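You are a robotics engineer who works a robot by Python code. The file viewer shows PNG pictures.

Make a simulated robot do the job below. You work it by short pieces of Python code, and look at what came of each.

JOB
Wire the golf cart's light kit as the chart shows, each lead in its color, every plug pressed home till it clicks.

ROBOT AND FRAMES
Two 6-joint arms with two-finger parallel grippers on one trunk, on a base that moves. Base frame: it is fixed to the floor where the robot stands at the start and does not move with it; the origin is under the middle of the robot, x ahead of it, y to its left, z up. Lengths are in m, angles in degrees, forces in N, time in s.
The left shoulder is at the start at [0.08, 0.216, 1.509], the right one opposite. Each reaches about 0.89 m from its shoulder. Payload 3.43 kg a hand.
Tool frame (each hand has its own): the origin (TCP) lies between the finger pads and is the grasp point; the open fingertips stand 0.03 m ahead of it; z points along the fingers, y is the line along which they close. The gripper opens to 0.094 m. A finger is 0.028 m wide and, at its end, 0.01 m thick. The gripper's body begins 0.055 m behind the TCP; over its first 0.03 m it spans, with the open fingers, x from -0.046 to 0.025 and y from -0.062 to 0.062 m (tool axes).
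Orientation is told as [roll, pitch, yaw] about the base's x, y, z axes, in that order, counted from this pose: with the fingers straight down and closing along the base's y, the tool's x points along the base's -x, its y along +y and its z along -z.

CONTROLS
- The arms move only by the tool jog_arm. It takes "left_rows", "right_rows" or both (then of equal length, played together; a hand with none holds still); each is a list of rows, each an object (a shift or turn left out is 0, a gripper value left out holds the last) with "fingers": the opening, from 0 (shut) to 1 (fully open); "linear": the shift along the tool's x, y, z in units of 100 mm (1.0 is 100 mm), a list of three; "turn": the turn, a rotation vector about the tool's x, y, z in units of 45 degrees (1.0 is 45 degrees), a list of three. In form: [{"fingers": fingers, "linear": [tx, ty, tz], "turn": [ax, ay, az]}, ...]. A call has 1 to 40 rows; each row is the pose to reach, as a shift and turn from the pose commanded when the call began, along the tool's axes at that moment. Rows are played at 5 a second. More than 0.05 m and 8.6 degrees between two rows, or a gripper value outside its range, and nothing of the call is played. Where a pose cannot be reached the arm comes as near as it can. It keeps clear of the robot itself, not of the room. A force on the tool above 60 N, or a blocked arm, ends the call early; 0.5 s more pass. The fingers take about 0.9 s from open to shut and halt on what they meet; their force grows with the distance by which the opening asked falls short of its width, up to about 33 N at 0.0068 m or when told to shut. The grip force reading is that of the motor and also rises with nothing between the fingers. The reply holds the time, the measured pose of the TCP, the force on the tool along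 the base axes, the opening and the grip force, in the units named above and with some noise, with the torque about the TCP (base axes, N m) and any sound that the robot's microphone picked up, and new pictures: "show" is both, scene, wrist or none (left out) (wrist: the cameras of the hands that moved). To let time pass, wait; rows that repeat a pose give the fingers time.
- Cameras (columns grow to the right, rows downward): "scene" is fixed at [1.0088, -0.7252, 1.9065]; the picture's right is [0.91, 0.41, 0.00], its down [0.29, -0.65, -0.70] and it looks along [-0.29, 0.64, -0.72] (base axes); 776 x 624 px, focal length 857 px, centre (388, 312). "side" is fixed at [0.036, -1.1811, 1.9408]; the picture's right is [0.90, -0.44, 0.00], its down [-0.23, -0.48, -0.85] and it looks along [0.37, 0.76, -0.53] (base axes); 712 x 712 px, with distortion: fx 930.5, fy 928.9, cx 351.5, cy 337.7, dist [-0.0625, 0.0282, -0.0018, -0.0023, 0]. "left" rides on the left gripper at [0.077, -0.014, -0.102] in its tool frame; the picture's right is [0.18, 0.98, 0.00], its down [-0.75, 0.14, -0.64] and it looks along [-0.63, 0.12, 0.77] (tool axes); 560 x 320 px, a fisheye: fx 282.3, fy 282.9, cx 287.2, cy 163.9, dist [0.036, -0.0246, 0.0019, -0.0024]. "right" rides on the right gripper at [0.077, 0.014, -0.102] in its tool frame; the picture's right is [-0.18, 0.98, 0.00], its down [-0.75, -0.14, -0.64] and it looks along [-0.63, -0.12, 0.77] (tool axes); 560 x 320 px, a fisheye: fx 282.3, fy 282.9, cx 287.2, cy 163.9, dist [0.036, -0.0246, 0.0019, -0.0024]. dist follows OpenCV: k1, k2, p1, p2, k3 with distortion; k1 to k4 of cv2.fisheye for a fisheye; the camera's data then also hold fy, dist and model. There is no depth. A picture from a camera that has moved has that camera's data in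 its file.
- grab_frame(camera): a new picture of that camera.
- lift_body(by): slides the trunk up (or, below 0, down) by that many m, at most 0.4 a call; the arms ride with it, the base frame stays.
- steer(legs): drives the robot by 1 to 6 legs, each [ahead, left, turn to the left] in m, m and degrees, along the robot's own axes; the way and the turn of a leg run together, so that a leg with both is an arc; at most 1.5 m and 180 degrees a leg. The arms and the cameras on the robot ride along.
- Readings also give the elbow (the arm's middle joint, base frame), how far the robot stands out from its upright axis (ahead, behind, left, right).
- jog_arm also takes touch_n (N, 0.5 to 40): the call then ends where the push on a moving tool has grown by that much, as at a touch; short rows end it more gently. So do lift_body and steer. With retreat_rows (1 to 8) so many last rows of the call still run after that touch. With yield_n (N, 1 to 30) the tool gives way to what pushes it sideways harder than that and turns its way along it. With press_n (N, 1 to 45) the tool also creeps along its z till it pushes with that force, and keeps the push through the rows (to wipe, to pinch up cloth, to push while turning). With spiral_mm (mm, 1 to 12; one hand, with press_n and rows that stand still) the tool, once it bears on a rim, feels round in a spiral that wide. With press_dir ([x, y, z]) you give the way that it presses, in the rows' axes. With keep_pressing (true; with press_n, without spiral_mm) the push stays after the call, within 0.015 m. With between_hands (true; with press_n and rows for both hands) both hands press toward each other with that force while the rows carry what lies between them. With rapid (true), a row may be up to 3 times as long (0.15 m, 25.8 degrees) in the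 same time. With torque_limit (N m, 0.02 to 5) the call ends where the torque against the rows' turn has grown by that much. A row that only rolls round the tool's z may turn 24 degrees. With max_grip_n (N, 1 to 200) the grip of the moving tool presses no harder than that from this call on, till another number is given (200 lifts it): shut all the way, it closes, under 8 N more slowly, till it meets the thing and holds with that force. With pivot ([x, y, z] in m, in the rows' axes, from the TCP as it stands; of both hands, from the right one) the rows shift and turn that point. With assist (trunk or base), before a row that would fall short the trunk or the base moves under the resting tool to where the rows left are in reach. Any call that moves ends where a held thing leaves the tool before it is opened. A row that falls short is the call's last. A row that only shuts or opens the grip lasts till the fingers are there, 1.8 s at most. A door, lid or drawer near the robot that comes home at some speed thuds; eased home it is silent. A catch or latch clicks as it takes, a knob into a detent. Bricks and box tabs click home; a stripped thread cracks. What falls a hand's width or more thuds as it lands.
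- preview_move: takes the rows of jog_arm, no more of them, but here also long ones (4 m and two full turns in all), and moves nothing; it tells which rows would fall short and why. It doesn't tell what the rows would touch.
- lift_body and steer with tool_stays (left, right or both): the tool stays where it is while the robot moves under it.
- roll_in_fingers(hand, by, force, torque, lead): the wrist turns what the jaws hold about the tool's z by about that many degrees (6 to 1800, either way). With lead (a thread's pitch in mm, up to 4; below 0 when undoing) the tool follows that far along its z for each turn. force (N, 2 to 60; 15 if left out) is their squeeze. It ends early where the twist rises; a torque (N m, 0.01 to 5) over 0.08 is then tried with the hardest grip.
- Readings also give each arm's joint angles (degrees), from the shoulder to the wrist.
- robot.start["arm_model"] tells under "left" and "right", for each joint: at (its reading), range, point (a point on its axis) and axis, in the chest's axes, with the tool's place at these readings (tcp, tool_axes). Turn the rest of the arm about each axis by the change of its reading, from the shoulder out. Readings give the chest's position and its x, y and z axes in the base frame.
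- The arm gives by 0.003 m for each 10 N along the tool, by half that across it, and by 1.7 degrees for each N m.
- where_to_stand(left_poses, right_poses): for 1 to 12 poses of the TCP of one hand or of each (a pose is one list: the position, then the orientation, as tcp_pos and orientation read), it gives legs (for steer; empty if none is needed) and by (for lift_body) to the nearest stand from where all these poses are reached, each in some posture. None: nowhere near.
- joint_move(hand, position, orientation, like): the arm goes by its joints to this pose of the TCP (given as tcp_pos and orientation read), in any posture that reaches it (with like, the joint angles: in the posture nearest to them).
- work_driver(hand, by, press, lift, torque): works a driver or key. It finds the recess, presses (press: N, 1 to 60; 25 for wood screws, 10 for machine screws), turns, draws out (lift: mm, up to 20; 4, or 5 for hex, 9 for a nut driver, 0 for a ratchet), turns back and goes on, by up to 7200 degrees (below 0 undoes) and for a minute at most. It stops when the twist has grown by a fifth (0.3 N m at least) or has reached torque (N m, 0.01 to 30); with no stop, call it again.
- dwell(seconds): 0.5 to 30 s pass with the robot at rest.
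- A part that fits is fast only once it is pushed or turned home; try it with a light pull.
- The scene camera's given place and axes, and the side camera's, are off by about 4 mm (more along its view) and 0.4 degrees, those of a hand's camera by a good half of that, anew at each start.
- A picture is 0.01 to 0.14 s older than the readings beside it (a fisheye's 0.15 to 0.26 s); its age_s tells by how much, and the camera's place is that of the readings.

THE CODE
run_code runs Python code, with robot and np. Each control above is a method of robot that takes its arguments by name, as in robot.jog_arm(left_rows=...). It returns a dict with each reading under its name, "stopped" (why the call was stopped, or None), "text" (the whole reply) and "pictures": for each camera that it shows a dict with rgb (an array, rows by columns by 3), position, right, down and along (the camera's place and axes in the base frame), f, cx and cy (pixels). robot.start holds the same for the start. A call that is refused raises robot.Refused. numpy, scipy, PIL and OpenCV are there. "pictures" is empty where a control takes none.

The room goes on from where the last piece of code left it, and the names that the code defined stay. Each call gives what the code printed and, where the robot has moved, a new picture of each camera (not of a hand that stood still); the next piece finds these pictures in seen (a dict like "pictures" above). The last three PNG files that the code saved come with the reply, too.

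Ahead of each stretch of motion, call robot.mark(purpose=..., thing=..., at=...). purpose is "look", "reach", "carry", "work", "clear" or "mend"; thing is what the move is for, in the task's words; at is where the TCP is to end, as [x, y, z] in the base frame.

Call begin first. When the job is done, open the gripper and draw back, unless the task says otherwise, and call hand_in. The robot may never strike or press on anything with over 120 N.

Request:
begin()

```text
The code runs in /workdir/runs/start0.
time_s: 0.0
left_tcp_pos: [0.5503, 0.3656, 0.9993]
left_orientation: [0.1, 0.0, 0.0]
left_force: [0.0, -0.2, 0.3]
left_ft_torque: [-0.02, 0.01, 0.01]
left_finger_gap: 0.094
left_finger_force: 0.1
left_joint angles: [17.7, 22.7, 0.0, 76.9, 0.0, -99.6, -17.7]
left_elbow: [0.247, 0.2685, 1.1912]
right_tcp_pos: [0.6093, -0.192, 1.1105]
right_orientation: [0.0, 0.0, 0.0]
right_force: [-0.5, -0.5, 0.7]
right_ft_torque: [0.01, -0.01, 0.04]
right_finger_gap: 0.0939
right_finger_force: 0.0
right_joint angles: [-2.6, 32.0, 0.0, 81.9, 0.0, -114.0, 2.6]
right_elbow: [0.3043, -0.2051, 1.2181]
trunk travel left (down, up): [-0.84, 0.0]
robot x, y, heading: [-0.001, -0.0003, 0.0]
stands out: [0.655, 0.332, 0.428, 0.304]
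chest position: [0.0007, 0.0001, 1.5084]
chest axes: [[1.0, 0.0, -0.0003], [0.0, 1.0, 0.0], [0.0003, 0.0, 1.0]]
at 0 s; pictures: scene, right, left, side
```

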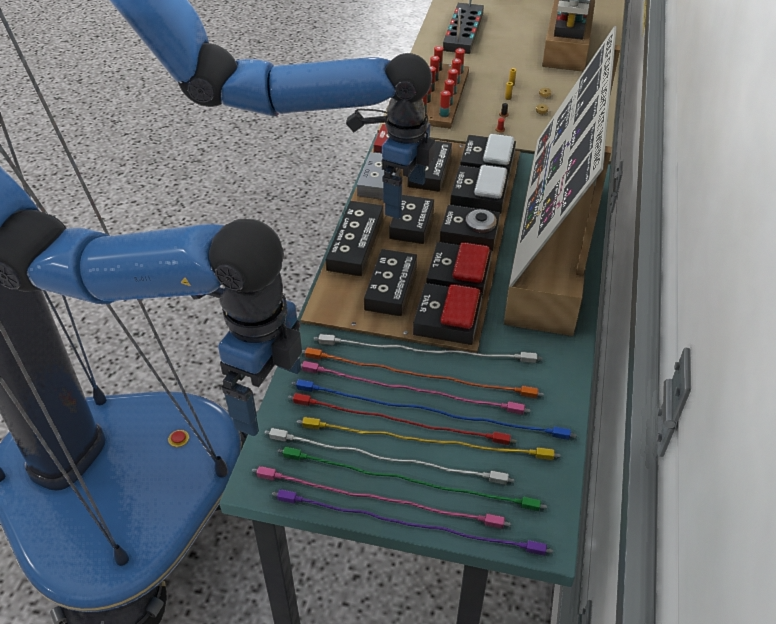

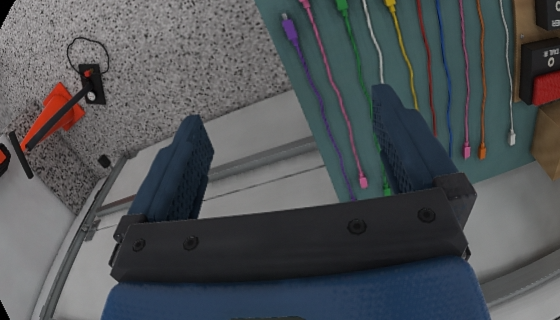

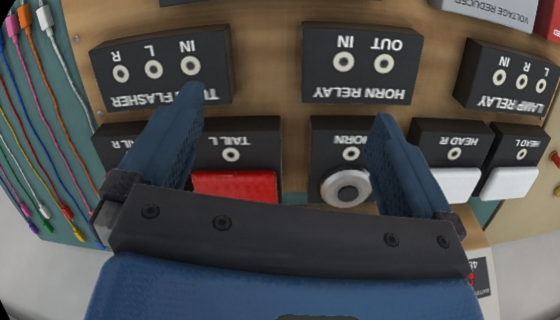

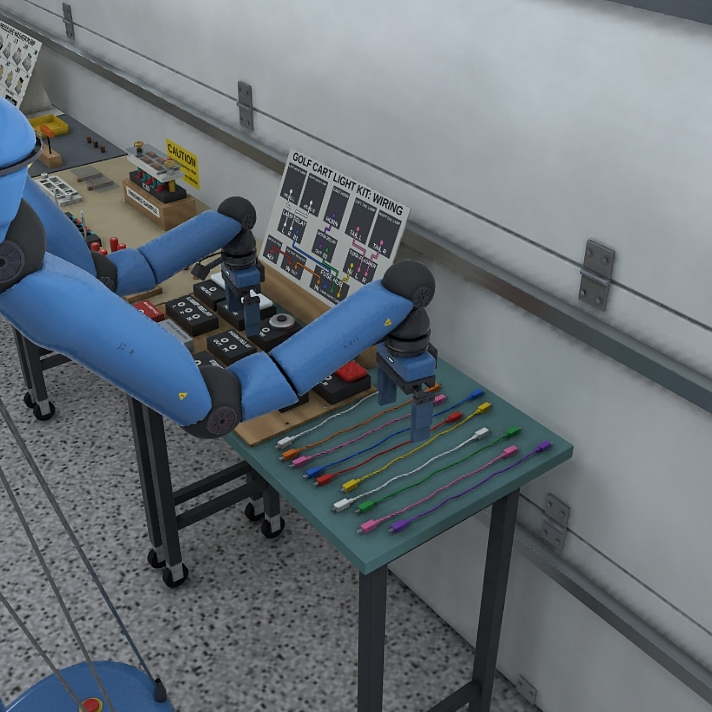

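```python
import numpy as np, cv2
from PIL import Image
print(robot.start.keys())
P=robot.start['pictures']
for k,v in P.items():
    print(k,{a:(b if a!='rgb' else b.shape) for a,b in v.items()})
print(robot.start['arm_model'])
def crop(img,box,s,name):
    im=Image.fromarray(img).crop(box); im=im.resize((int(im.width*s),int(im.height*s)),Image.BICUBIC); im.save(name)
crop(P['side']['rgb'],(250,140,420,320),6,'a.png')
crop(P['scene']['rgb'],(290,110,540,360),4,'b.png')
crop(P['scene']['rgb'],(490,20,630,300),4,'c.png')
```

```text
dict_keys(['stopped', 'text', 'time_s', 'left_tcp_pos', 'left_orientation', 'left_force', 'left_ft_torque', 'left_finger_gap', 'left_finger_force', 'left_joint angles', 'left_elbow', 'right_tcp_pos', 'right_orientation', 'right_force', 'right_ft_torque', 'right_finger_gap', 'right_finger_force', 'right_joint angles', 'right_elbow', 'trunk travel left (down, up)', 'robot x, y, heading', 'stands out', 'chest position', 'chest axes', 'pictures', 'arm_model'])
scene {'position': array([ 1.0088, -0.7252,  1.9065]), 'right': array([0.9122, 0.4097, 0.    ]), 'down': array([ 0.2934, -0.6532, -0.698 ]), 'along': array([-0.286 ,  0.6367, -0.7161]), 'f': 857.2, 'cx': 388.0, 'cy': 312.0, 'age_s': 0.091, 'rgb': (624, 776, 3)}
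right {'position': array([ 0.5314, -0.1777,  1.2124]), 'right': array([ 0.1846,  0.9828, -0.0013]), 'down': array([ 0.7531, -0.1406,  0.6427]), 'along': array([ 0.6315, -0.1196, -0.7661]), 'f': 282.3, 'cx': 287.2, 'cy': 163.9, 'fy': 282.9, 'dist': array([ 0.036 , -0.0246,  0.0019, -0.0024]), 'model': 'fisheye', 'age_s': 0.195, 'rgb': (320, 560, 3)}
left {'position': array([0.4742, 0.3521, 1.1023]), 'right': array([-1.833e-01,  9.831e-01,  7.000e-04]), 'down': array([0.7544, 0.1403, 0.6413]), 'along': array([ 0.6303,  0.1181, -0.7673]), 'f': 282.3, 'cx': 287.2, 'cy': 163.9, 'fy': 282.9, 'dist': array([ 0.036 , -0.0246,  0.0019, -0.0024]), 'model': 'fisheye', 'age_s': 0.246, 'rgb': (320, 560, 3)}
side {'position': array([ 0.036 , -1.1811,  1.9408]), 'right': array([ 0.8999, -0.436 ,  0.    ]), 'down': array([-0.2314, -0.4775, -0.8476]), 'along': array([ 0.3696,  0.7628, -0.5306]), 'f': 930.5, 'cx': 351.5, 'cy': 337.7, 'fy': 928.9, 'dist': array([-0.0625,  0.0282, -0.0018, -0.0023,  0.    ]), 'model': 'radial', 'age_s': 0.079, 'rgb': (712, 712, 3)}
{'left': {'at': [17.73, 22.7, 0.0, 76.89, 0.0, -99.59, -17.73], 'range': [[-107.0, 107.0], [-66.0, 124.0], [0.0, 0.0], [2.0, 147.0], [-164.0, 164.0], [-115.0, 115.0], [-172.0, 172.0]], 'point': [[0.0795, 0.2156, 0.1021], [0.0796, 0.2156, 0.0002], [0.1196, 0.2284, -0.1001], [0.2454, 0.2686, -0.3198], [0.3467, 0.301, -0.3393], [0.5495, 0.3658, -0.3033], [0.5496, 0.3658, -0.3733]], 'axis': [[-0.0003, 0.0, 1.0], [0.3046, -0.9525, 0.0], [0.0, 0.0, 0.0], [0.3046, -0.9525, 0.0], [-0.9391, -0.3003, -0.167], [0.3046, -0.9525, 0.0], [-0.0003, -0.0001, 1.0]], 'slides': [False, False, False, False, False, False, False], 'tcp': [0.5496, 0.3659, -0.5083], 'tool_axes': [[-1.0, 0.0, -0.0003], [0.0, 1.0, 0.0001], [0.0003, 0.0001, -1.0]]}, 'right':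 {'at': [-2.56, 32.03, 0.0, 81.93, 0.0, -113.96, 2.56], 'range': [[-107.0, 107.0], [-66.0, 124.0], [0.0, 0.0], [2.0, 147.0], [-164.0, 164.0], [-115.0, 115.0], [-172.0, 172.0]], 'point': [[0.0795, -0.2157, 0.1021], [0.0796, -0.2157, 0.0002], [0.1372, -0.2131, -0.0919], [0.3031, -0.2057, -0.2873], [0.4108, -0.2009, -0.2799], [0.608, -0.1921, -0.1921], [0.608, -0.1921, -0.2621]], 'axis': [[0.0003, 0.0, -1.0], [0.0446, -0.999, 0.0], [0.0, 0.0, 0.0], [0.0446, -0.999, 0.0], [0.9128, 0.0408, 0.4064], [0.0446, -0.999, 0.0], [0.0003, 0.0, -1.0]], 'slides': [False, False, False, False, False, False, False], 'tcp': [0.608, -0.1921, -0.3971], 'tool_axes': [[-1.0, 0.0, -0.0003], [0.0, 1.0, 0.0], [0.0003, 0.0, -1.0]]}}
at 0 s; pictures: a.png, b.png, c.png
```

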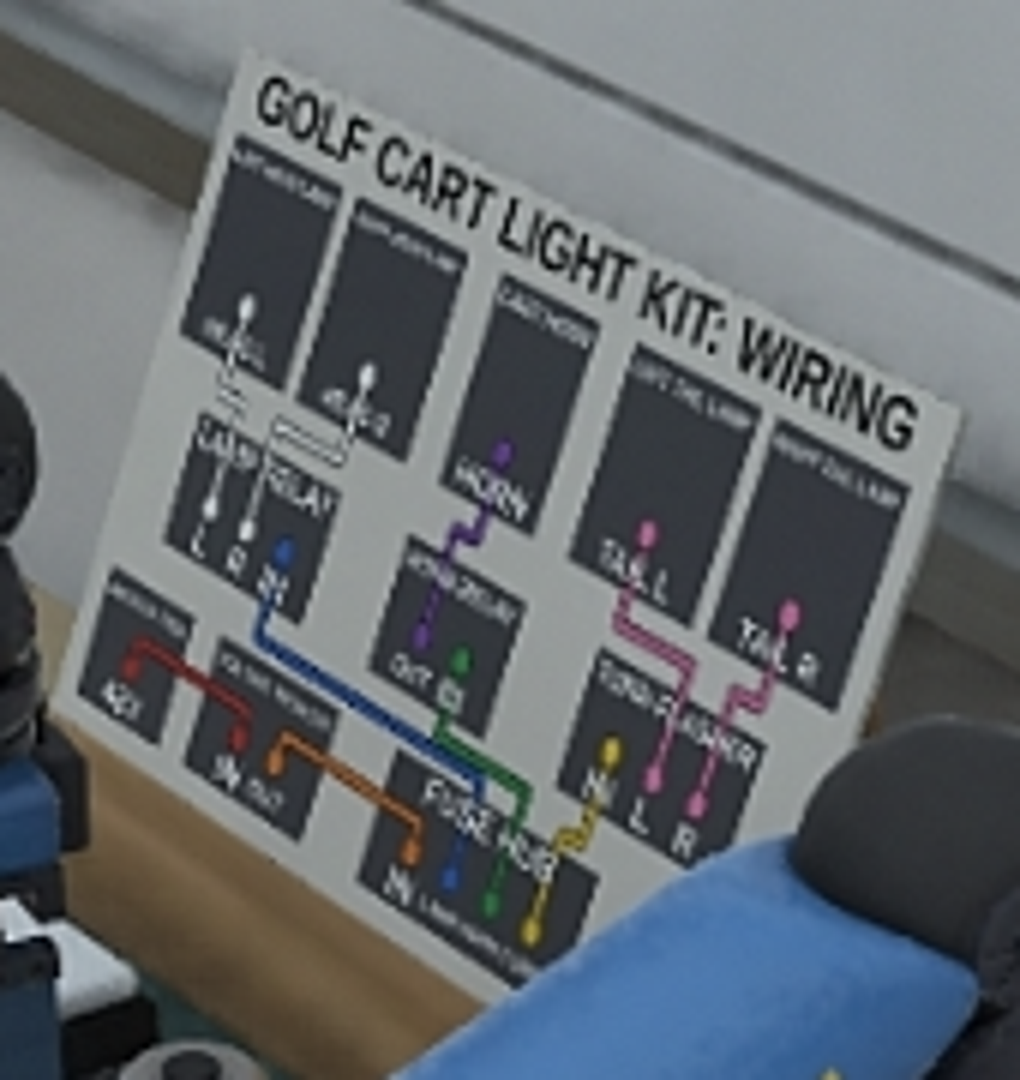

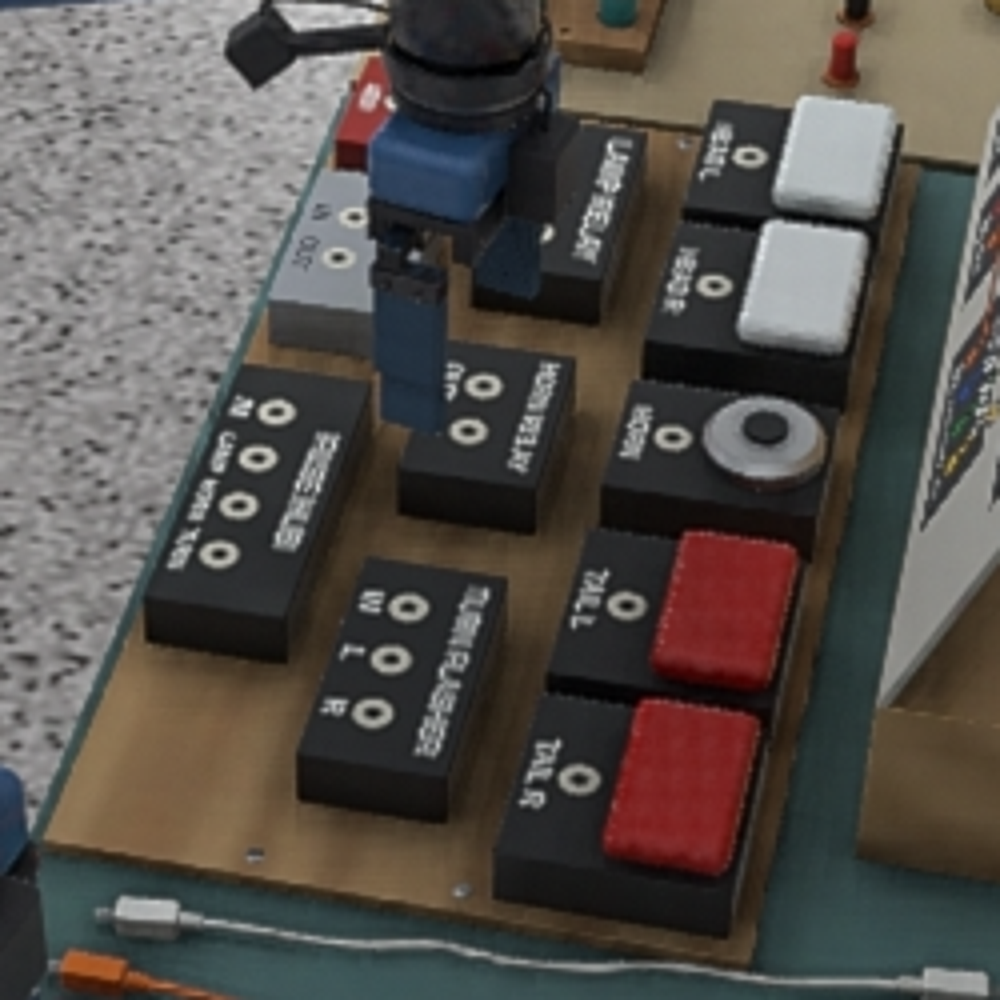

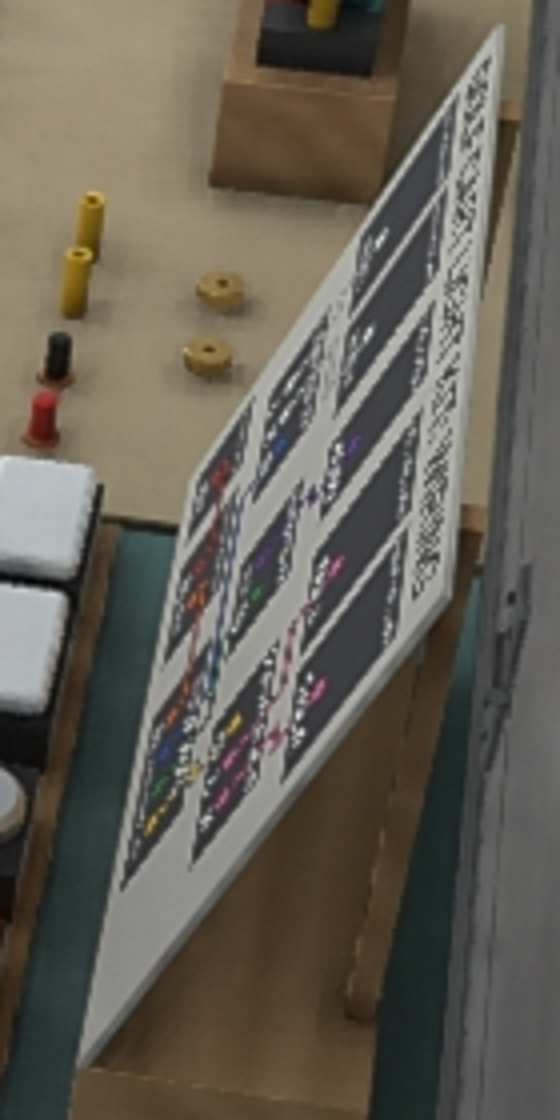

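```python
def avg(cam,n=8):
    fs=[robot.grab_frame(camera=cam) for i in range(n)]
    p=dict(fs[-1]['pictures'][cam])
    p['rgb']=np.mean([f['pictures'][cam]['rgb'].astype(float) for f in fs],0).round().astype(np.uint8)
    return p
r=robot.grab_frame(camera='scene'); print(r.keys(), r['text'])
S0=avg('scene'); D0=avg('side'); L0=avg('left'); R0=avg('right')
crop(S0['rgb'],(240,325,380,515),6,'a.png')
crop(S0['rgb'],(470,335,590,565),5,'b.png')
crop(D0['rgb'],(260,370,570,550),4,'c.png')
```

```text
dict_keys(['stopped', 'text', 'taken', 'pictures']) taken
at 0 s; pictures: a.png, b.png, c.png
```

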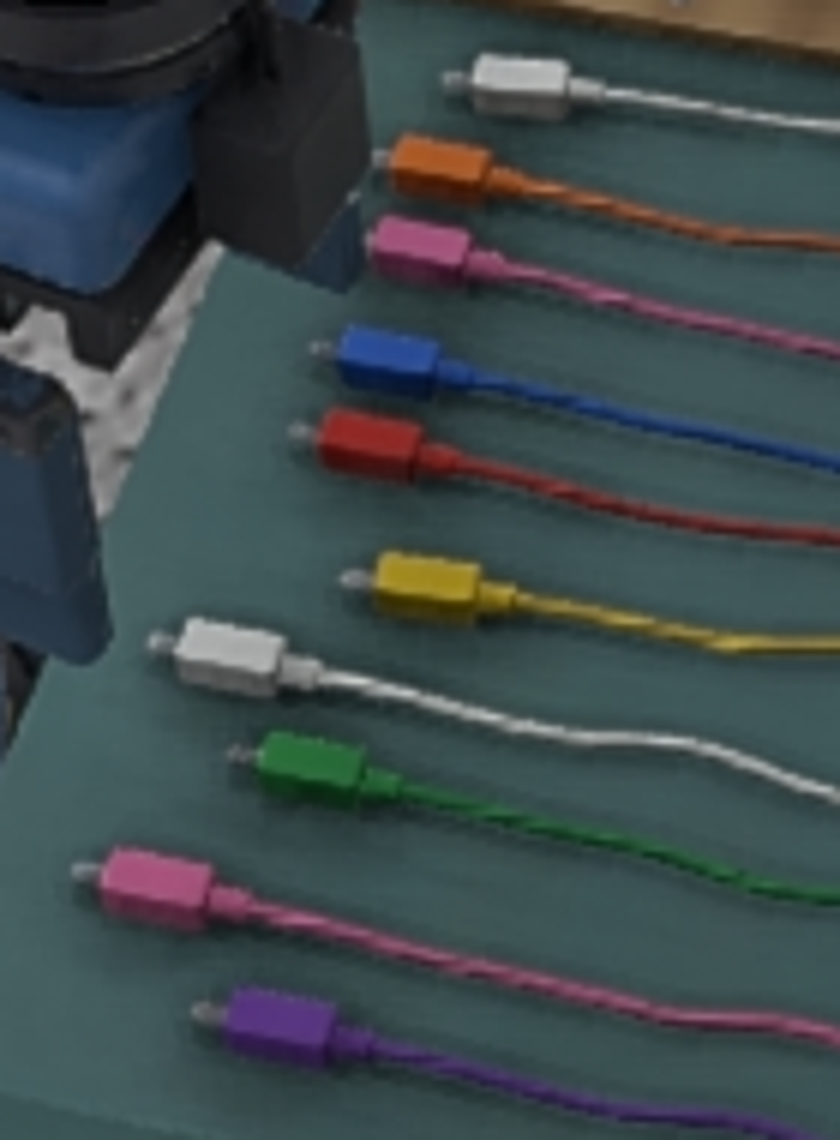

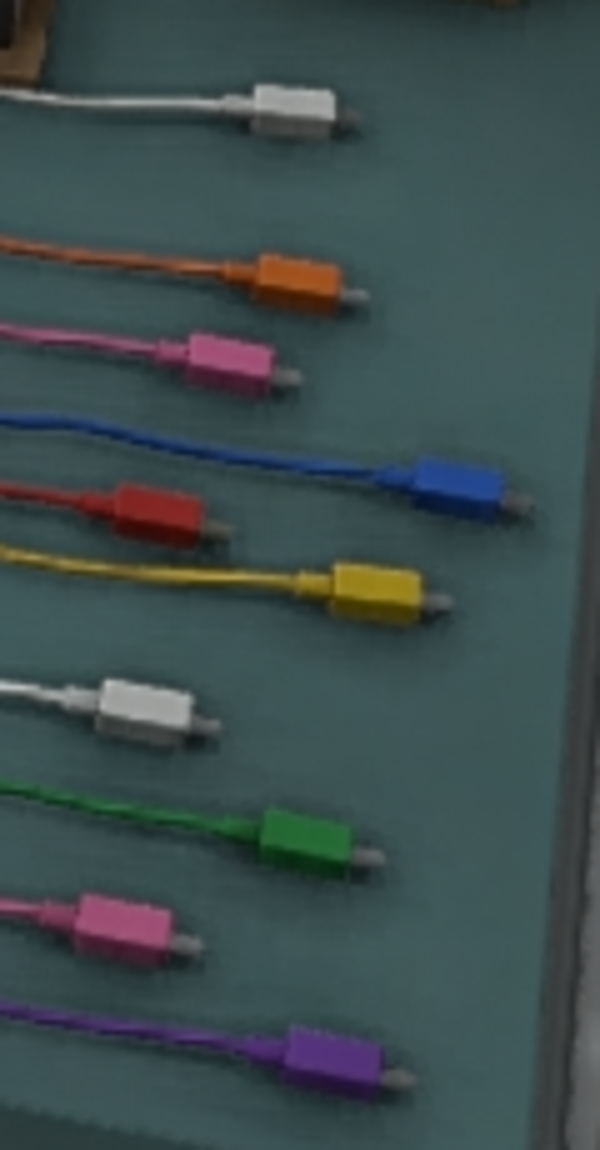

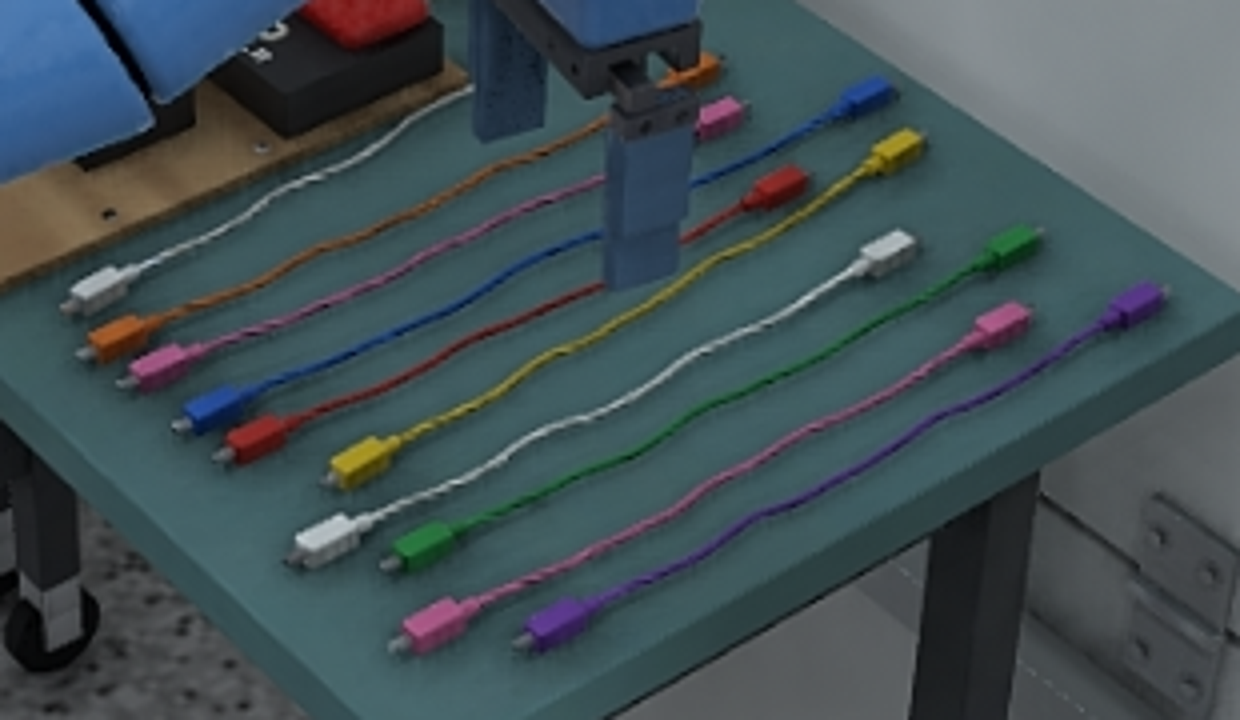

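```python
from scipy.spatial.transform import Rotation as Rot
from scipy.optimize import least_squares
def camR(c): 
    R=np.array([c['right'],c['down'],c['along']],float); u,s,vt=np.linalg.svd(R); return u@vt
def Kof(c): return np.array([[c['f'],0,c['cx']],[0,c.get('fy',c['f']),c['cy']],[0,0,1.]])
def proj(c,X):
    X=np.atleast_2d(np.array(X,float)); Y=(X-c['position'])@camR(c).T
    m=c.get('model')
    if m=='fisheye':
        r=np.hypot(Y[:,0],Y[:,1]); th=np.arctan2(r,Y[:,2]); k=c['dist']
        td=th*(1+k[0]*th**2+k[1]*th**4+k[2]*th**6+k[3]*th**8)
        s=td/np.maximum(r,1e-12)
        return np.c_[c['f']*Y[:,0]*s+c['cx'],c['fy']*Y[:,1]*s+c['cy']]
    d=c['dist'] if m=='radial' else np.zeros(5)
    return cv2.projectPoints(Y,np.zeros(3),np.zeros(3),Kof(c),np.array(d,float))[0][:,0]
def ray(c,uv):
    uv=np.atleast_2d(np.array(uv,float)); m=c.get('model')
    if m=='fisheye':
        x=(uv[:,0]-c['cx'])/c['f']; y=(uv[:,1]-c['cy'])/c['fy']; td=np.hypot(x,y); th=td.copy(); k=c['dist']
        for i in range(20):
            f=th*(1+k[0]*th**2+k[1]*th**4+k[2]*th**6+k[3]*th**8)-td
            th-=f/(1+3*k[0]*th**2+5*k[1]*th**4+7*k[2]*th**6+9*k[3]*th**8)
        s=np.sin(th)/np.maximum(td,1e-12); d=np.c_[x*s,y*s,np.cos(th)]
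    else:
        n=cv2.undistortPoints(uv[:,None],Kof(c),np.array(c['dist'],float) if m=='radial' else None)[:,0]
        d=np.c_[n,np.ones(len(n))]; d/=np.linalg.norm(d,axis=1)[:,None]
    return d@camR(c)
def onz(c,uv,z):
    d=ray(c,uv); return c['position']+d*((z-c['position'][2])/d[:,2])[:,None]
def tri(obs):
    A=np.zeros((3,3));b=np.zeros(3)
    for c,uv in obs:
        d=ray(c,uv)[0]; M=np.eye(3)-np.outer(d,d); A+=M; b+=M@c['position']
    X=np.linalg.solve(A,b); return X,[ (proj(c,X)[0]-uv).round(1) for c,uv in obs]
np.set_printoptions(precision=4,suppress=True,linewidth=160)
names=['white1','orange','pink1','blue','red','yellow','white2','green','pink2','purple']
sn=np.array([(520,87),(440,168),(420,250),(387,360),(370,445),(426,587),(228,657),(310,768),(155,888),(278,1027)])/6+(240,325)-.5
sf=np.array([(294,111),(298,284),(230,363),(458,490),(158,516),(376,593),(145,712),(305,843),(123,930),(333,1062)])/5+(470,335)-.5
dn=np.array([(98,289),(117,339),(158,368),(213,410),(256,440),(360,462),(326,540),(423,547),(434,626),(556,623)])/4+(260,370)-.5
df=np.array([(0,0),(0,0),(718,118),(866,96),(780,188),(897,150),(888,253),(1013,247),(1002,324),(1137,304)])/4+(260,370)-.5
for i,n in enumerate(names):
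    print(n,tri([(S0,sn[i]),(D0,dn[i])]), tri([(S0,sf[i]),(D0,df[i])]) if i>1 else '')
crop(L0['rgb'],(0,0,560,320),2.5,'a.png')
crop(D0['rgb'],(120,250,400,460),4.5,'b.png')
crop(R0['rgb'],(260,0,560,220),4,'c.png')
```

```text
white1 (array([0.5204, 0.1109, 0.8519]), [array([-0.,  1.]), array([-0.5, -0.8])]) 
orange (array([0.5144, 0.0745, 0.8514]), [array([-0. ,  1.6]), array([-0.8, -1.1])]) 
pink1 (array([0.5231, 0.0464, 0.8516]), [array([-0. ,  1.4]), array([-0.7, -1. ])]) (array([0.8528, 0.105 , 0.8499]), [array([0. , 1.2]), array([-0.6, -0.7])])
blue (array([0.5334, 0.0083, 0.8522]), [array([-0. ,  1.6]), array([-0.8, -1.1])]) (array([0.9306, 0.0888, 0.8487]), [array([0. , 0.8]), array([-0.3, -0.4])])
red (array([ 0.5426, -0.0183,  0.8516]), [array([-0. ,  1.5]), array([-0.8, -1.1])]) (array([0.851 , 0.0418, 0.8489]), [array([0. , 1.1]), array([-0.5, -0.6])])
yellow (array([ 0.5774, -0.053 ,  0.8523]), [array([-0. ,  1.4]), array([-0.7, -0.9])]) (array([0.919 , 0.0419, 0.8495]), [array([0. , 0.8]), array([-0.4, -0.4])])
white2 (array([ 0.5422, -0.0926,  0.8524]), [array([-0. ,  1.3]), array([-0.7, -0.9])]) (array([ 0.8702, -0.0258,  0.8493]), [array([0., 1.]), array([-0.5, -0.6])])
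green (array([ 0.5775, -0.1144,  0.8526]), [array([-0. ,  1.6]), array([-0.9, -1.1])]) (array([ 0.9258, -0.0492,  0.8502]), [array([0., 1.]), array([-0.5, -0.6])])
pink2 (array([ 0.56  , -0.1602,  0.8526]), [array([-0.1,  1.5]), array([-0.8, -1. ])]) (array([ 0.888 , -0.0963,  0.8504]), [array([0. , 0.8]), array([-0.4, -0.4])])
purple (array([ 0.6061, -0.1822,  0.8535]), [array([-0. ,  1.3]), array([-0.7, -0.8])]) (array([ 0.9534, -0.1114,  0.8502]), [array([0., 1.]), array([-0.5, -0.5])])
at 0 s; pictures: a.png, b.png, c.png
```

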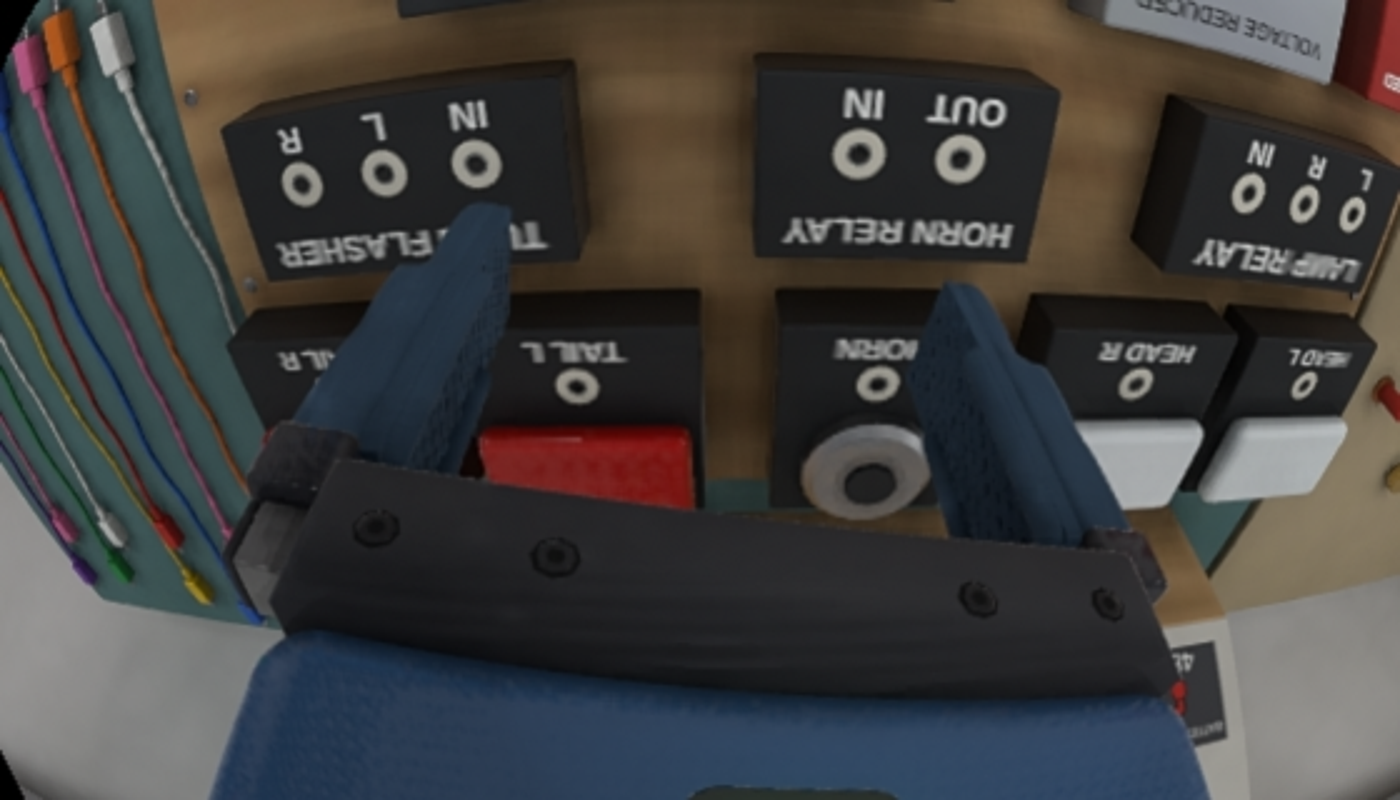

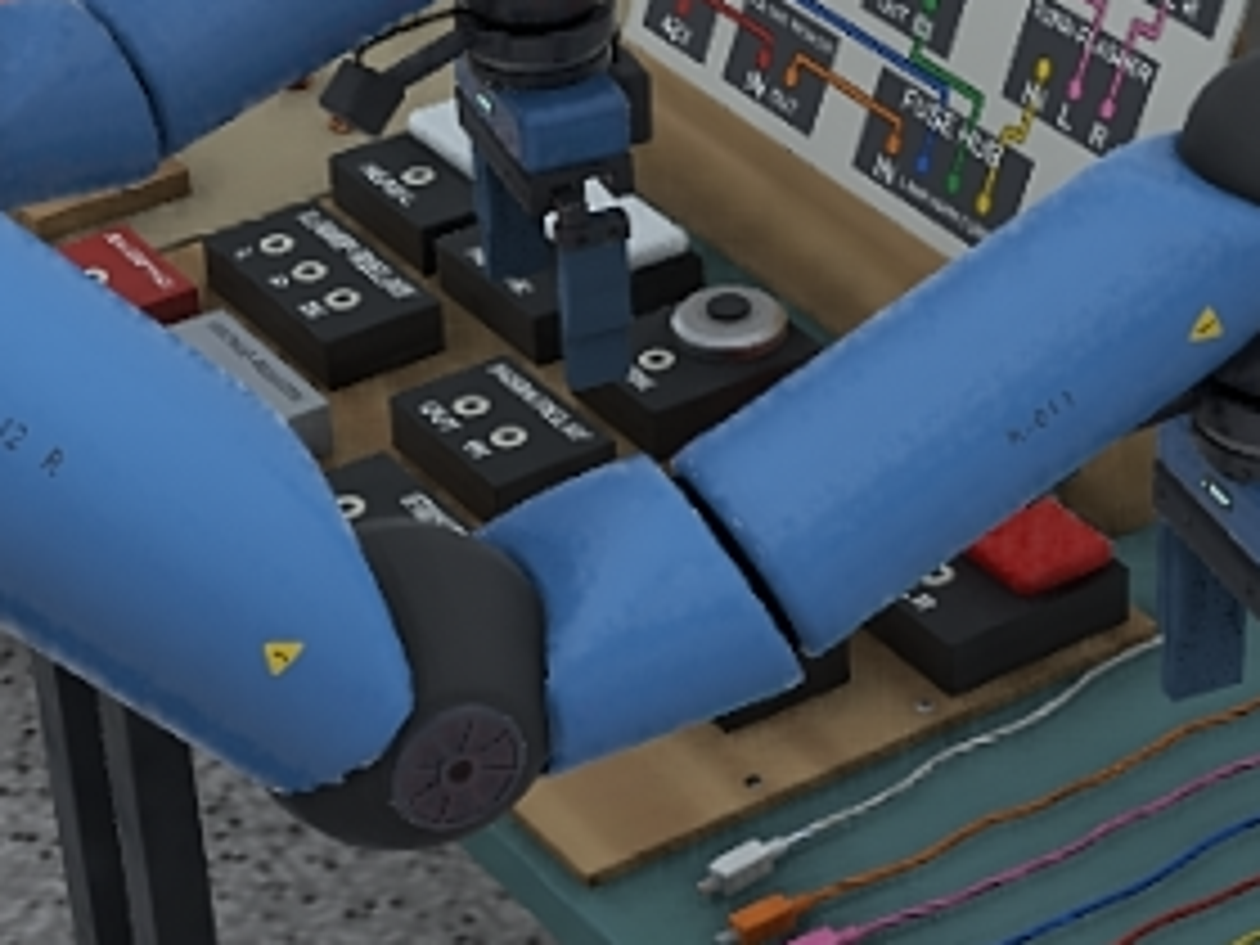

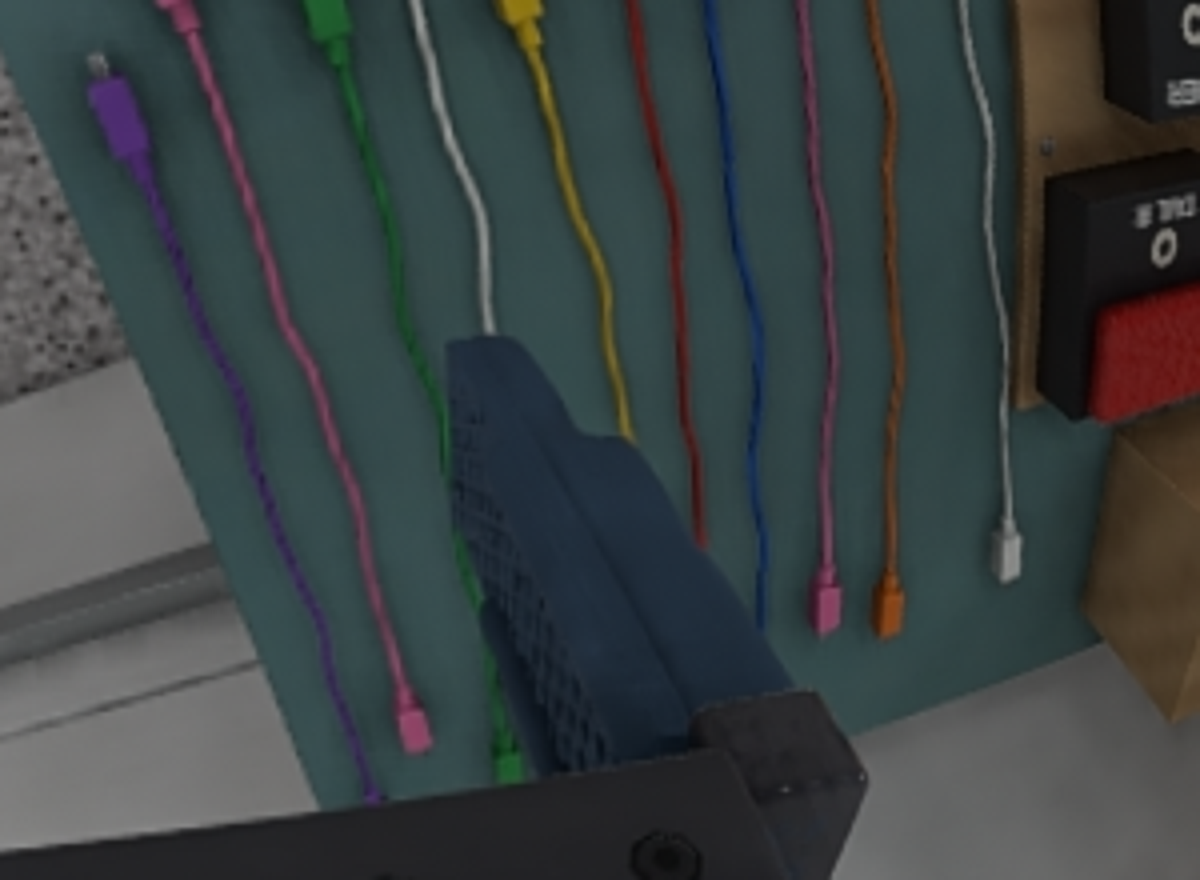

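```python
import time
def ringc(img,uv,r):
    g=img.astype(float).mean(2); u,v=uv
    for it in range(4):
        x0,y0=int(round(u))-int(r)-2,int(round(v))-int(r)-2; n=2*int(r)+5
        yy,xx=np.mgrid[y0:y0+n,x0:x0+n]; w=g[y0:y0+n,x0:x0+n]
        m=np.hypot(xx-u,yy-v)<=r; lo=np.percentile(w[m],15); hi=w[m].max()
        ww=np.clip((w-lo)/(hi-lo)-.15,0,.6)*m
        u,v=(ww*xx).sum()/ww.sum(),(ww*yy).sum()/ww.sum()
    return np.array([u,v])
sS={'HEADL':(750,157),'HEADR':(714,286),'HORN':(673,437),'TAILL':(626,606),'TAILR':(579,779),'HR_OUT':(483,386),'HR_IN':(468,430),'TF_IN':(408,607),'TF_L':(391,659),'TF_R':(372,713),'FH_IN':(277,412),'FH_LAMP':(258,457),'FH_HORN':(238,505),'FH_TURN':(218,554)}
sS={k:ringc(S0['rgb'],np.array(v)/4+(290,110)-.5,6) for k,v in sS.items()}
sS['VR_IN']=np.array((354,217))/4+(290,110)-.5; sS['VR_OUT']=np.array((339,258))/4+(290,110)-.5
sL={'TF_R':(302,185),'TF_L':(384,173),'TF_IN':(476,163),'HR_IN':(859,154),'HR_OUT':(960,159),'LR_IN':(1249,193),'LR_R':(1304,203),'LR_L':(1352,214),'TAILL':(577,386),'HORN':(878,383),'HEADR':(1135,383),'HEADL':(1304,385)}
sL={k:ringc(L0['rgb'],np.array(v)/2.5-.5,12.5 if k[:2] in('TF','HR') else 9.5 if k in('TAILL','HORN','LR_IN') else 8.5) for k,v in sL.items()}
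sD={'HEADL':(416,176),'LR_L':(275,244),'LR_R':(309,271),'LR_IN':(343,298),'HORN':(655,360),'HR_OUT':(470,405),'HR_IN':(508,435)}
sD={k:ringc(D0['rgb'],np.array(v)/4.5+(120,250)-.5,4.6) for k,v in sD.items()}
sR={'TAILR':ringc(R0['rgb'],np.array((1164,247))/4+(260,0)-.5,5.5)}
for k in set(sS)|set(sL)|set(sD):
    o=[(c,s[k]) for c,s in((S0,sS),(L0,sL),(D0,sD),(R0,sR)) if k in s]
    print(k, tri(o) if len(o)>1 else onz(*o[0],0.888))
AM=robot.start['arm_model']
def fk(h,q):
    m=AM[h]; R=np.eye(3); t=np.zeros(3); pts=[]
    for i in range(7):
        p=np.array(m['point'][i]); pts.append(R@p+t)
        if i==2: continue
        a=np.array(m['axis'][i]); a=a/np.linalg.norm(a)
        Ri=Rot.from_rotvec(a*np.radians(q[i]-m['at'][i])).as_matrix()
        t=R@(p-Ri@p)+t; R=R@Ri
    return R@np.array(m['tcp'])+t, R@np.array(m['tool_axes']).T, np.array(pts)
print(fk('right',[0]*7)); print(fk('left',[0]*7))
```

```text
LR_L (array([0.4944, 0.6576, 0.8694]), [array([ 2.9, -0.4]), array([1.4, 1. ])])
VR_IN [[0.4146 0.5491 0.888 ]]
HORN (array([0.6208, 0.4446, 0.8905]), [array([-1.8,  1.6]), array([ 3.1, -1.8]), array([ 1.9, -1.7])])
LR_R (array([0.4997, 0.6135, 0.8758]), [array([ 3.4, -1.5]), array([1.9, 0.7])])
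TAILR (array([0.6688, 0.2186, 0.8906]), [array([-0.2,  3.3]), array([3. , 0.3])])
TF_R (array([0.5726, 0.2249, 0.8928]), [array([ 0.2, -0. ]), array([-0.1, -0.3])])
HEADR (array([0.601 , 0.5565, 0.8942]), [array([-0.8,  1.6]), array([2.1, 2.3])])
TF_IN (array([0.5596, 0.2903, 0.894 ]), [array([-0.1,  0. ]), array([0.1, 0.1])])
TF_L (array([0.5661, 0.2577, 0.8933]), [array([ 0.1, -0. ]), array([-0.1, -0.1])])
HR_OUT (array([0.5274, 0.444 , 0.8901]), [array([-1.2,  1.8]), array([ 4.4, -3.4]), array([ 2.1, -1.6])])
HEADL (array([0.5776, 0.6735, 0.8856]), [array([-0.5,  2.3]), array([ 4.3, -2.4]), array([ 2.3, -1.3])])
FH_IN [[0.4455 0.3948 0.888 ]]
VR_OUT [[0.422  0.5153 0.888 ]]
FH_TURN [[0.4653 0.294  0.888 ]]
TAILL (array([0.6451, 0.3299, 0.8932]), [array([-0.7,  0.4]), array([0.8, 1.3])])
LR_IN (array([0.5048, 0.5724, 0.8811]), [array([ 3.6, -2.8]), array([2.2, 0.4])])
FH_HORN [[0.4587 0.3276 0.888 ]]
HR_IN (array([0.534 , 0.4108, 0.8903]), [array([-1.2,  1.7]), array([ 3.8, -3.6]), array([ 2. , -1.8])])
FH_LAMP [[0.4522 0.3612 0.888 ]]
(array([ 0.0798, -0.2157, -0.8848]), array([[-1.    , -0.    ,  0.0003],
       [-0.    ,  1.    , -0.    ],
       [-0.0003, -0.    , -1.    ]]), array([[ 0.0795, -0.2157,  0.1021],
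       [ 0.0796, -0.2157,  0.0002],
       [ 0.0796, -0.2157, -0.1085],
       [ 0.1168, -0.2157, -0.3622],
       [ 0.0798, -0.2157, -0.4637],
       [ 0.0798, -0.2157, -0.6798],
       [ 0.0798, -0.2157, -0.7498]]))
(array([ 0.0799,  0.2157, -0.8847]), array([[-1.    , -0.    ,  0.0003],
       [ 0.    ,  1.    ,  0.0001],
       [-0.0003,  0.0001, -1.    ]]), array([[ 0.0795,  0.2156,  0.1021],
       [ 0.0796,  0.2156,  0.0002],
       [ 0.0796,  0.2156, -0.1085],
       [ 0.1167,  0.2156, -0.3622],
       [ 0.0797,  0.2156, -0.4638],
       [ 0.0798,  0.2156, -0.6797],
       [ 0.0799,  0.2156, -0.7497]]))
at 0 s; pictures: none, as the robot has not moved
```

```python
CORR={k:np.zeros(6) for k in('scene','side','left','right')}
def cc(c,name,x=None):
    x=CORR[name] if x is None else x
    R=camR(c); d=dict(c); d['position']=np.array(c['position'])+R.T@x[3:]
    R2=Rot.from_rotvec(x[:3]).as_matrix()@R
    d['right'],d['down'],d['along']=R2; return d
OBS=[] # (cam dict, name, point, uv, sigma)
for c,nm,s in((S0,'scene',sS),(L0,'left',sL),(D0,'side',sD),(R0,'right',sR)):
    for k,v in s.items(): OBS.append((c,nm,k,v,0.5 if k[:2]=='VR' else .25))
for i,n in enumerate(names):
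    OBS.append((S0,'scene',n+'_n',sn[i],.4)); OBS.append((S0,'scene',n+'_f',sf[i],.4)); OBS.append((D0,'side',n+'_n',dn[i],.4))
    if i>1: OBS.append((D0,'side',n+'_f',df[i],.4))
for k,v in {'purple_n':(118,117),'pink2_f':(413,728),'pink1_f':(826,608),'orange_f':(889,612),'white1_f':(1006,555),'screw2':(1047,147)}.items(): OBS.append((R0,'right',k,np.array(v)/4+(260,0)-.5,.5))
for k,v in {'white1_n':(112,42),'orange_n':(62,42),'pink1_n':(31,64),'screw1':(191,97),'screw2':(250,285),'red_f':(168,531),'yellow_f':(198,588),'white2_f':(112,530),'pink2_f':(63,526)}.items(): OBS.append((L0,'left',k,np.array(v)/2.5-.5,.8))
for k,v in {'screw1':(255,855),'screw2':(461,891)}.items(): OBS.append((S0,'scene',k,np.array(v)/4+(290,110)-.5,.5))
for k,v in {'screw1':(753,780),'screw2':(925,706)}.items(): OBS.append((D0,'side',k,np.array(v)/4.5+(120,250)-.5,.5))
PT={}
def isplug(k): return k[-2:] in('_n','_f')
def BA(verbose=True,extra=None):
    keys=sorted({o[2] for o in OBS}); ix={k:i for i,k in enumerate(keys)}; cams=list(CORR)
    for k in keys:
        if k not in PT:
            o=[o for o in OBS if o[2]==k][0]; PT[k]=onz(o[0],o[3],0.851 if isplug(k) else .89)[0]
    grp={}
    for o in OBS: grp.setdefault(id(o[0]),[]).append(o)
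    x0=np.r_[np.concatenate([CORR[c] for c in cams]),np.concatenate([PT[k] for k in keys]),0.851,0.89]
    def res(x,show=False):
        X=x[24:-2].reshape(-1,3); r=[]
        for g in grp.values():
            nm=g[0][1]; j=cams.index(nm); c=cc(g[0][0],nm,x[6*j:6*j+6])
            e=proj(c,X[[ix[o[2]] for o in g]])-np.array([o[3] for o in g])
            if show: print(nm,len(g),'rms',np.sqrt((e**2).mean()).round(2),[(o[2],ee.round(1)) for o,ee in zip(g,e) if np.abs(ee).max()>2.5*o[4]])
            r.append((e/np.array([o[4] for o in g])[:,None]).ravel())
        for j,nm in enumerate(cams):
            s=1 if j<2 else .55
            r.append(x[6*j:6*j+3]/np.radians(.3*s)); r.append(x[6*j+3:6*j+6]/(np.array([.003,.003,.006])*s))
        for k in keys:
            if isplug(k): r.append([(X[ix[k],2]-x[-2])/.0003])
            elif k[0].isupper(): r.append([(X[ix[k],2]-x[-1])/.0003])
        if extra: r.append(extra(X,ix,x))
        return np.concatenate(r)
    s=least_squares(res,x0,x_scale=1e-3,loss='soft_l1',f_scale=2)
    for j,nm in enumerate(cams): CORR[nm]=s.x[6*j:6*j+6]
    for k in keys: PT[k]=s.x[24+3*ix[k]:27+3*ix[k]]
    if verbose:
        res(s.x,True); print('z',s.x[-2:]); 
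        for nm in cams: print(nm,np.degrees(CORR[nm][:3]).round(2),(CORR[nm][3:]*1e3).round(1))
    return s
s=BA()
for k,v in PT.items(): print(k,v)
def ortho(c,z,box,res=0.0005):
    xs=np.arange(box[1],box[0],-res); ys=np.arange(box[3],box[2],-res)
    X,Y=np.meshgrid(xs,ys,indexing='ij'); uv=proj(c,np.c_[X.ravel(),Y.ravel(),np.full(X.size,z)]).astype(np.float32)
    return cv2.remap(c['rgb'],uv[:,0].reshape(X.shape),uv[:,1].reshape(X.shape),cv2.INTER_CUBIC)
Image.fromarray(ortho(cc(S0,'scene'),s.x[-2],(0.3,1.1,-0.3,0.8),0.0008)).save('a.png')
Image.fromarray(ortho(cc(S0,'scene'),s.x[-1],(0.3,0.85,0.1,0.8),0.0005)).save('b.png')
```

```text
scene 38 rms 0.1 []
left 21 rms 0.31 []
side 27 rms 0.16 []
right 7 rms 0.12 []
z [0.8551 0.8868]
scene [ 0.1  -0.02  0.09] [ 0.4  5.1 -1.2]
side [-0.03 -0.29  0.03] [-1.3 -0.2 -1.4]
left [-0.07 -0.07  0.  ] [-0.5 -0.  -1.1]
right [ 0.01 -0.15 -0.01] [ 1.2  0.1 -2. ]
FH_HORN [0.464  0.3182 0.8868]
FH_IN [0.4508 0.3851 0.8868]
FH_LAMP [0.4574 0.3516 0.8868]
FH_TURN [0.4706 0.2848 0.8868]
HEADL [0.5811 0.6675 0.8867]
HEADR [0.6027 0.5596 0.8868]
HORN [0.6256 0.4439 0.8867]
HR_IN [0.5379 0.4094 0.8868]
HR_OUT [0.5312 0.4427 0.8868]
LR_IN [0.5072 0.5644 0.8868]
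LR_L [0.4941 0.631  0.8868]
LR_R [0.5007 0.5977 0.8868]
TAILL [0.6484 0.328  0.8868]
TAILR [0.6698 0.22   0.8868]
TF_IN [0.5619 0.2875 0.8868]
TF_L [0.5685 0.2542 0.8868]
TF_R [0.5751 0.2206 0.8868]
VR_IN [0.4199 0.5385 0.8868]
VR_OUT [0.4273 0.5049 0.8868]
blue_f [0.9342 0.0774 0.8551]
blue_n [0.5391 0.0001 0.8551]
green_f [ 0.9297 -0.0584  0.8551]
green_n [ 0.5829 -0.1215  0.8551]
orange_f [0.8664 0.1334 0.8551]
orange_n [0.5205 0.0655 0.8551]
pink1_f [0.8571 0.0945 0.8552]
pink1_n [0.529  0.0377 0.8551]
pink2_f [ 0.892  -0.1053  0.8552]
pink2_n [ 0.5654 -0.1671  0.8551]
purple_f [ 0.9572 -0.1202  0.8551]
purple_n [ 0.6113 -0.1887  0.8552]
red_f [0.8551 0.031  0.8551]
red_n [ 0.5482 -0.0266  0.8551]
screw1 [0.5522 0.1501 0.8578]
screw2 [0.6402 0.1669 0.8579]
white1_f [0.8431 0.2015 0.8551]
white1_n [0.526  0.1019 0.8551]
white2_f [ 0.8742 -0.0358  0.8551]
white2_n [ 0.5477 -0.1001  0.8551]
yellow_f [0.9228 0.0313 0.8551]
yellow_n [ 0.5828 -0.0608  0.8551]
at 0 s; pictures: a.png, b.png
```

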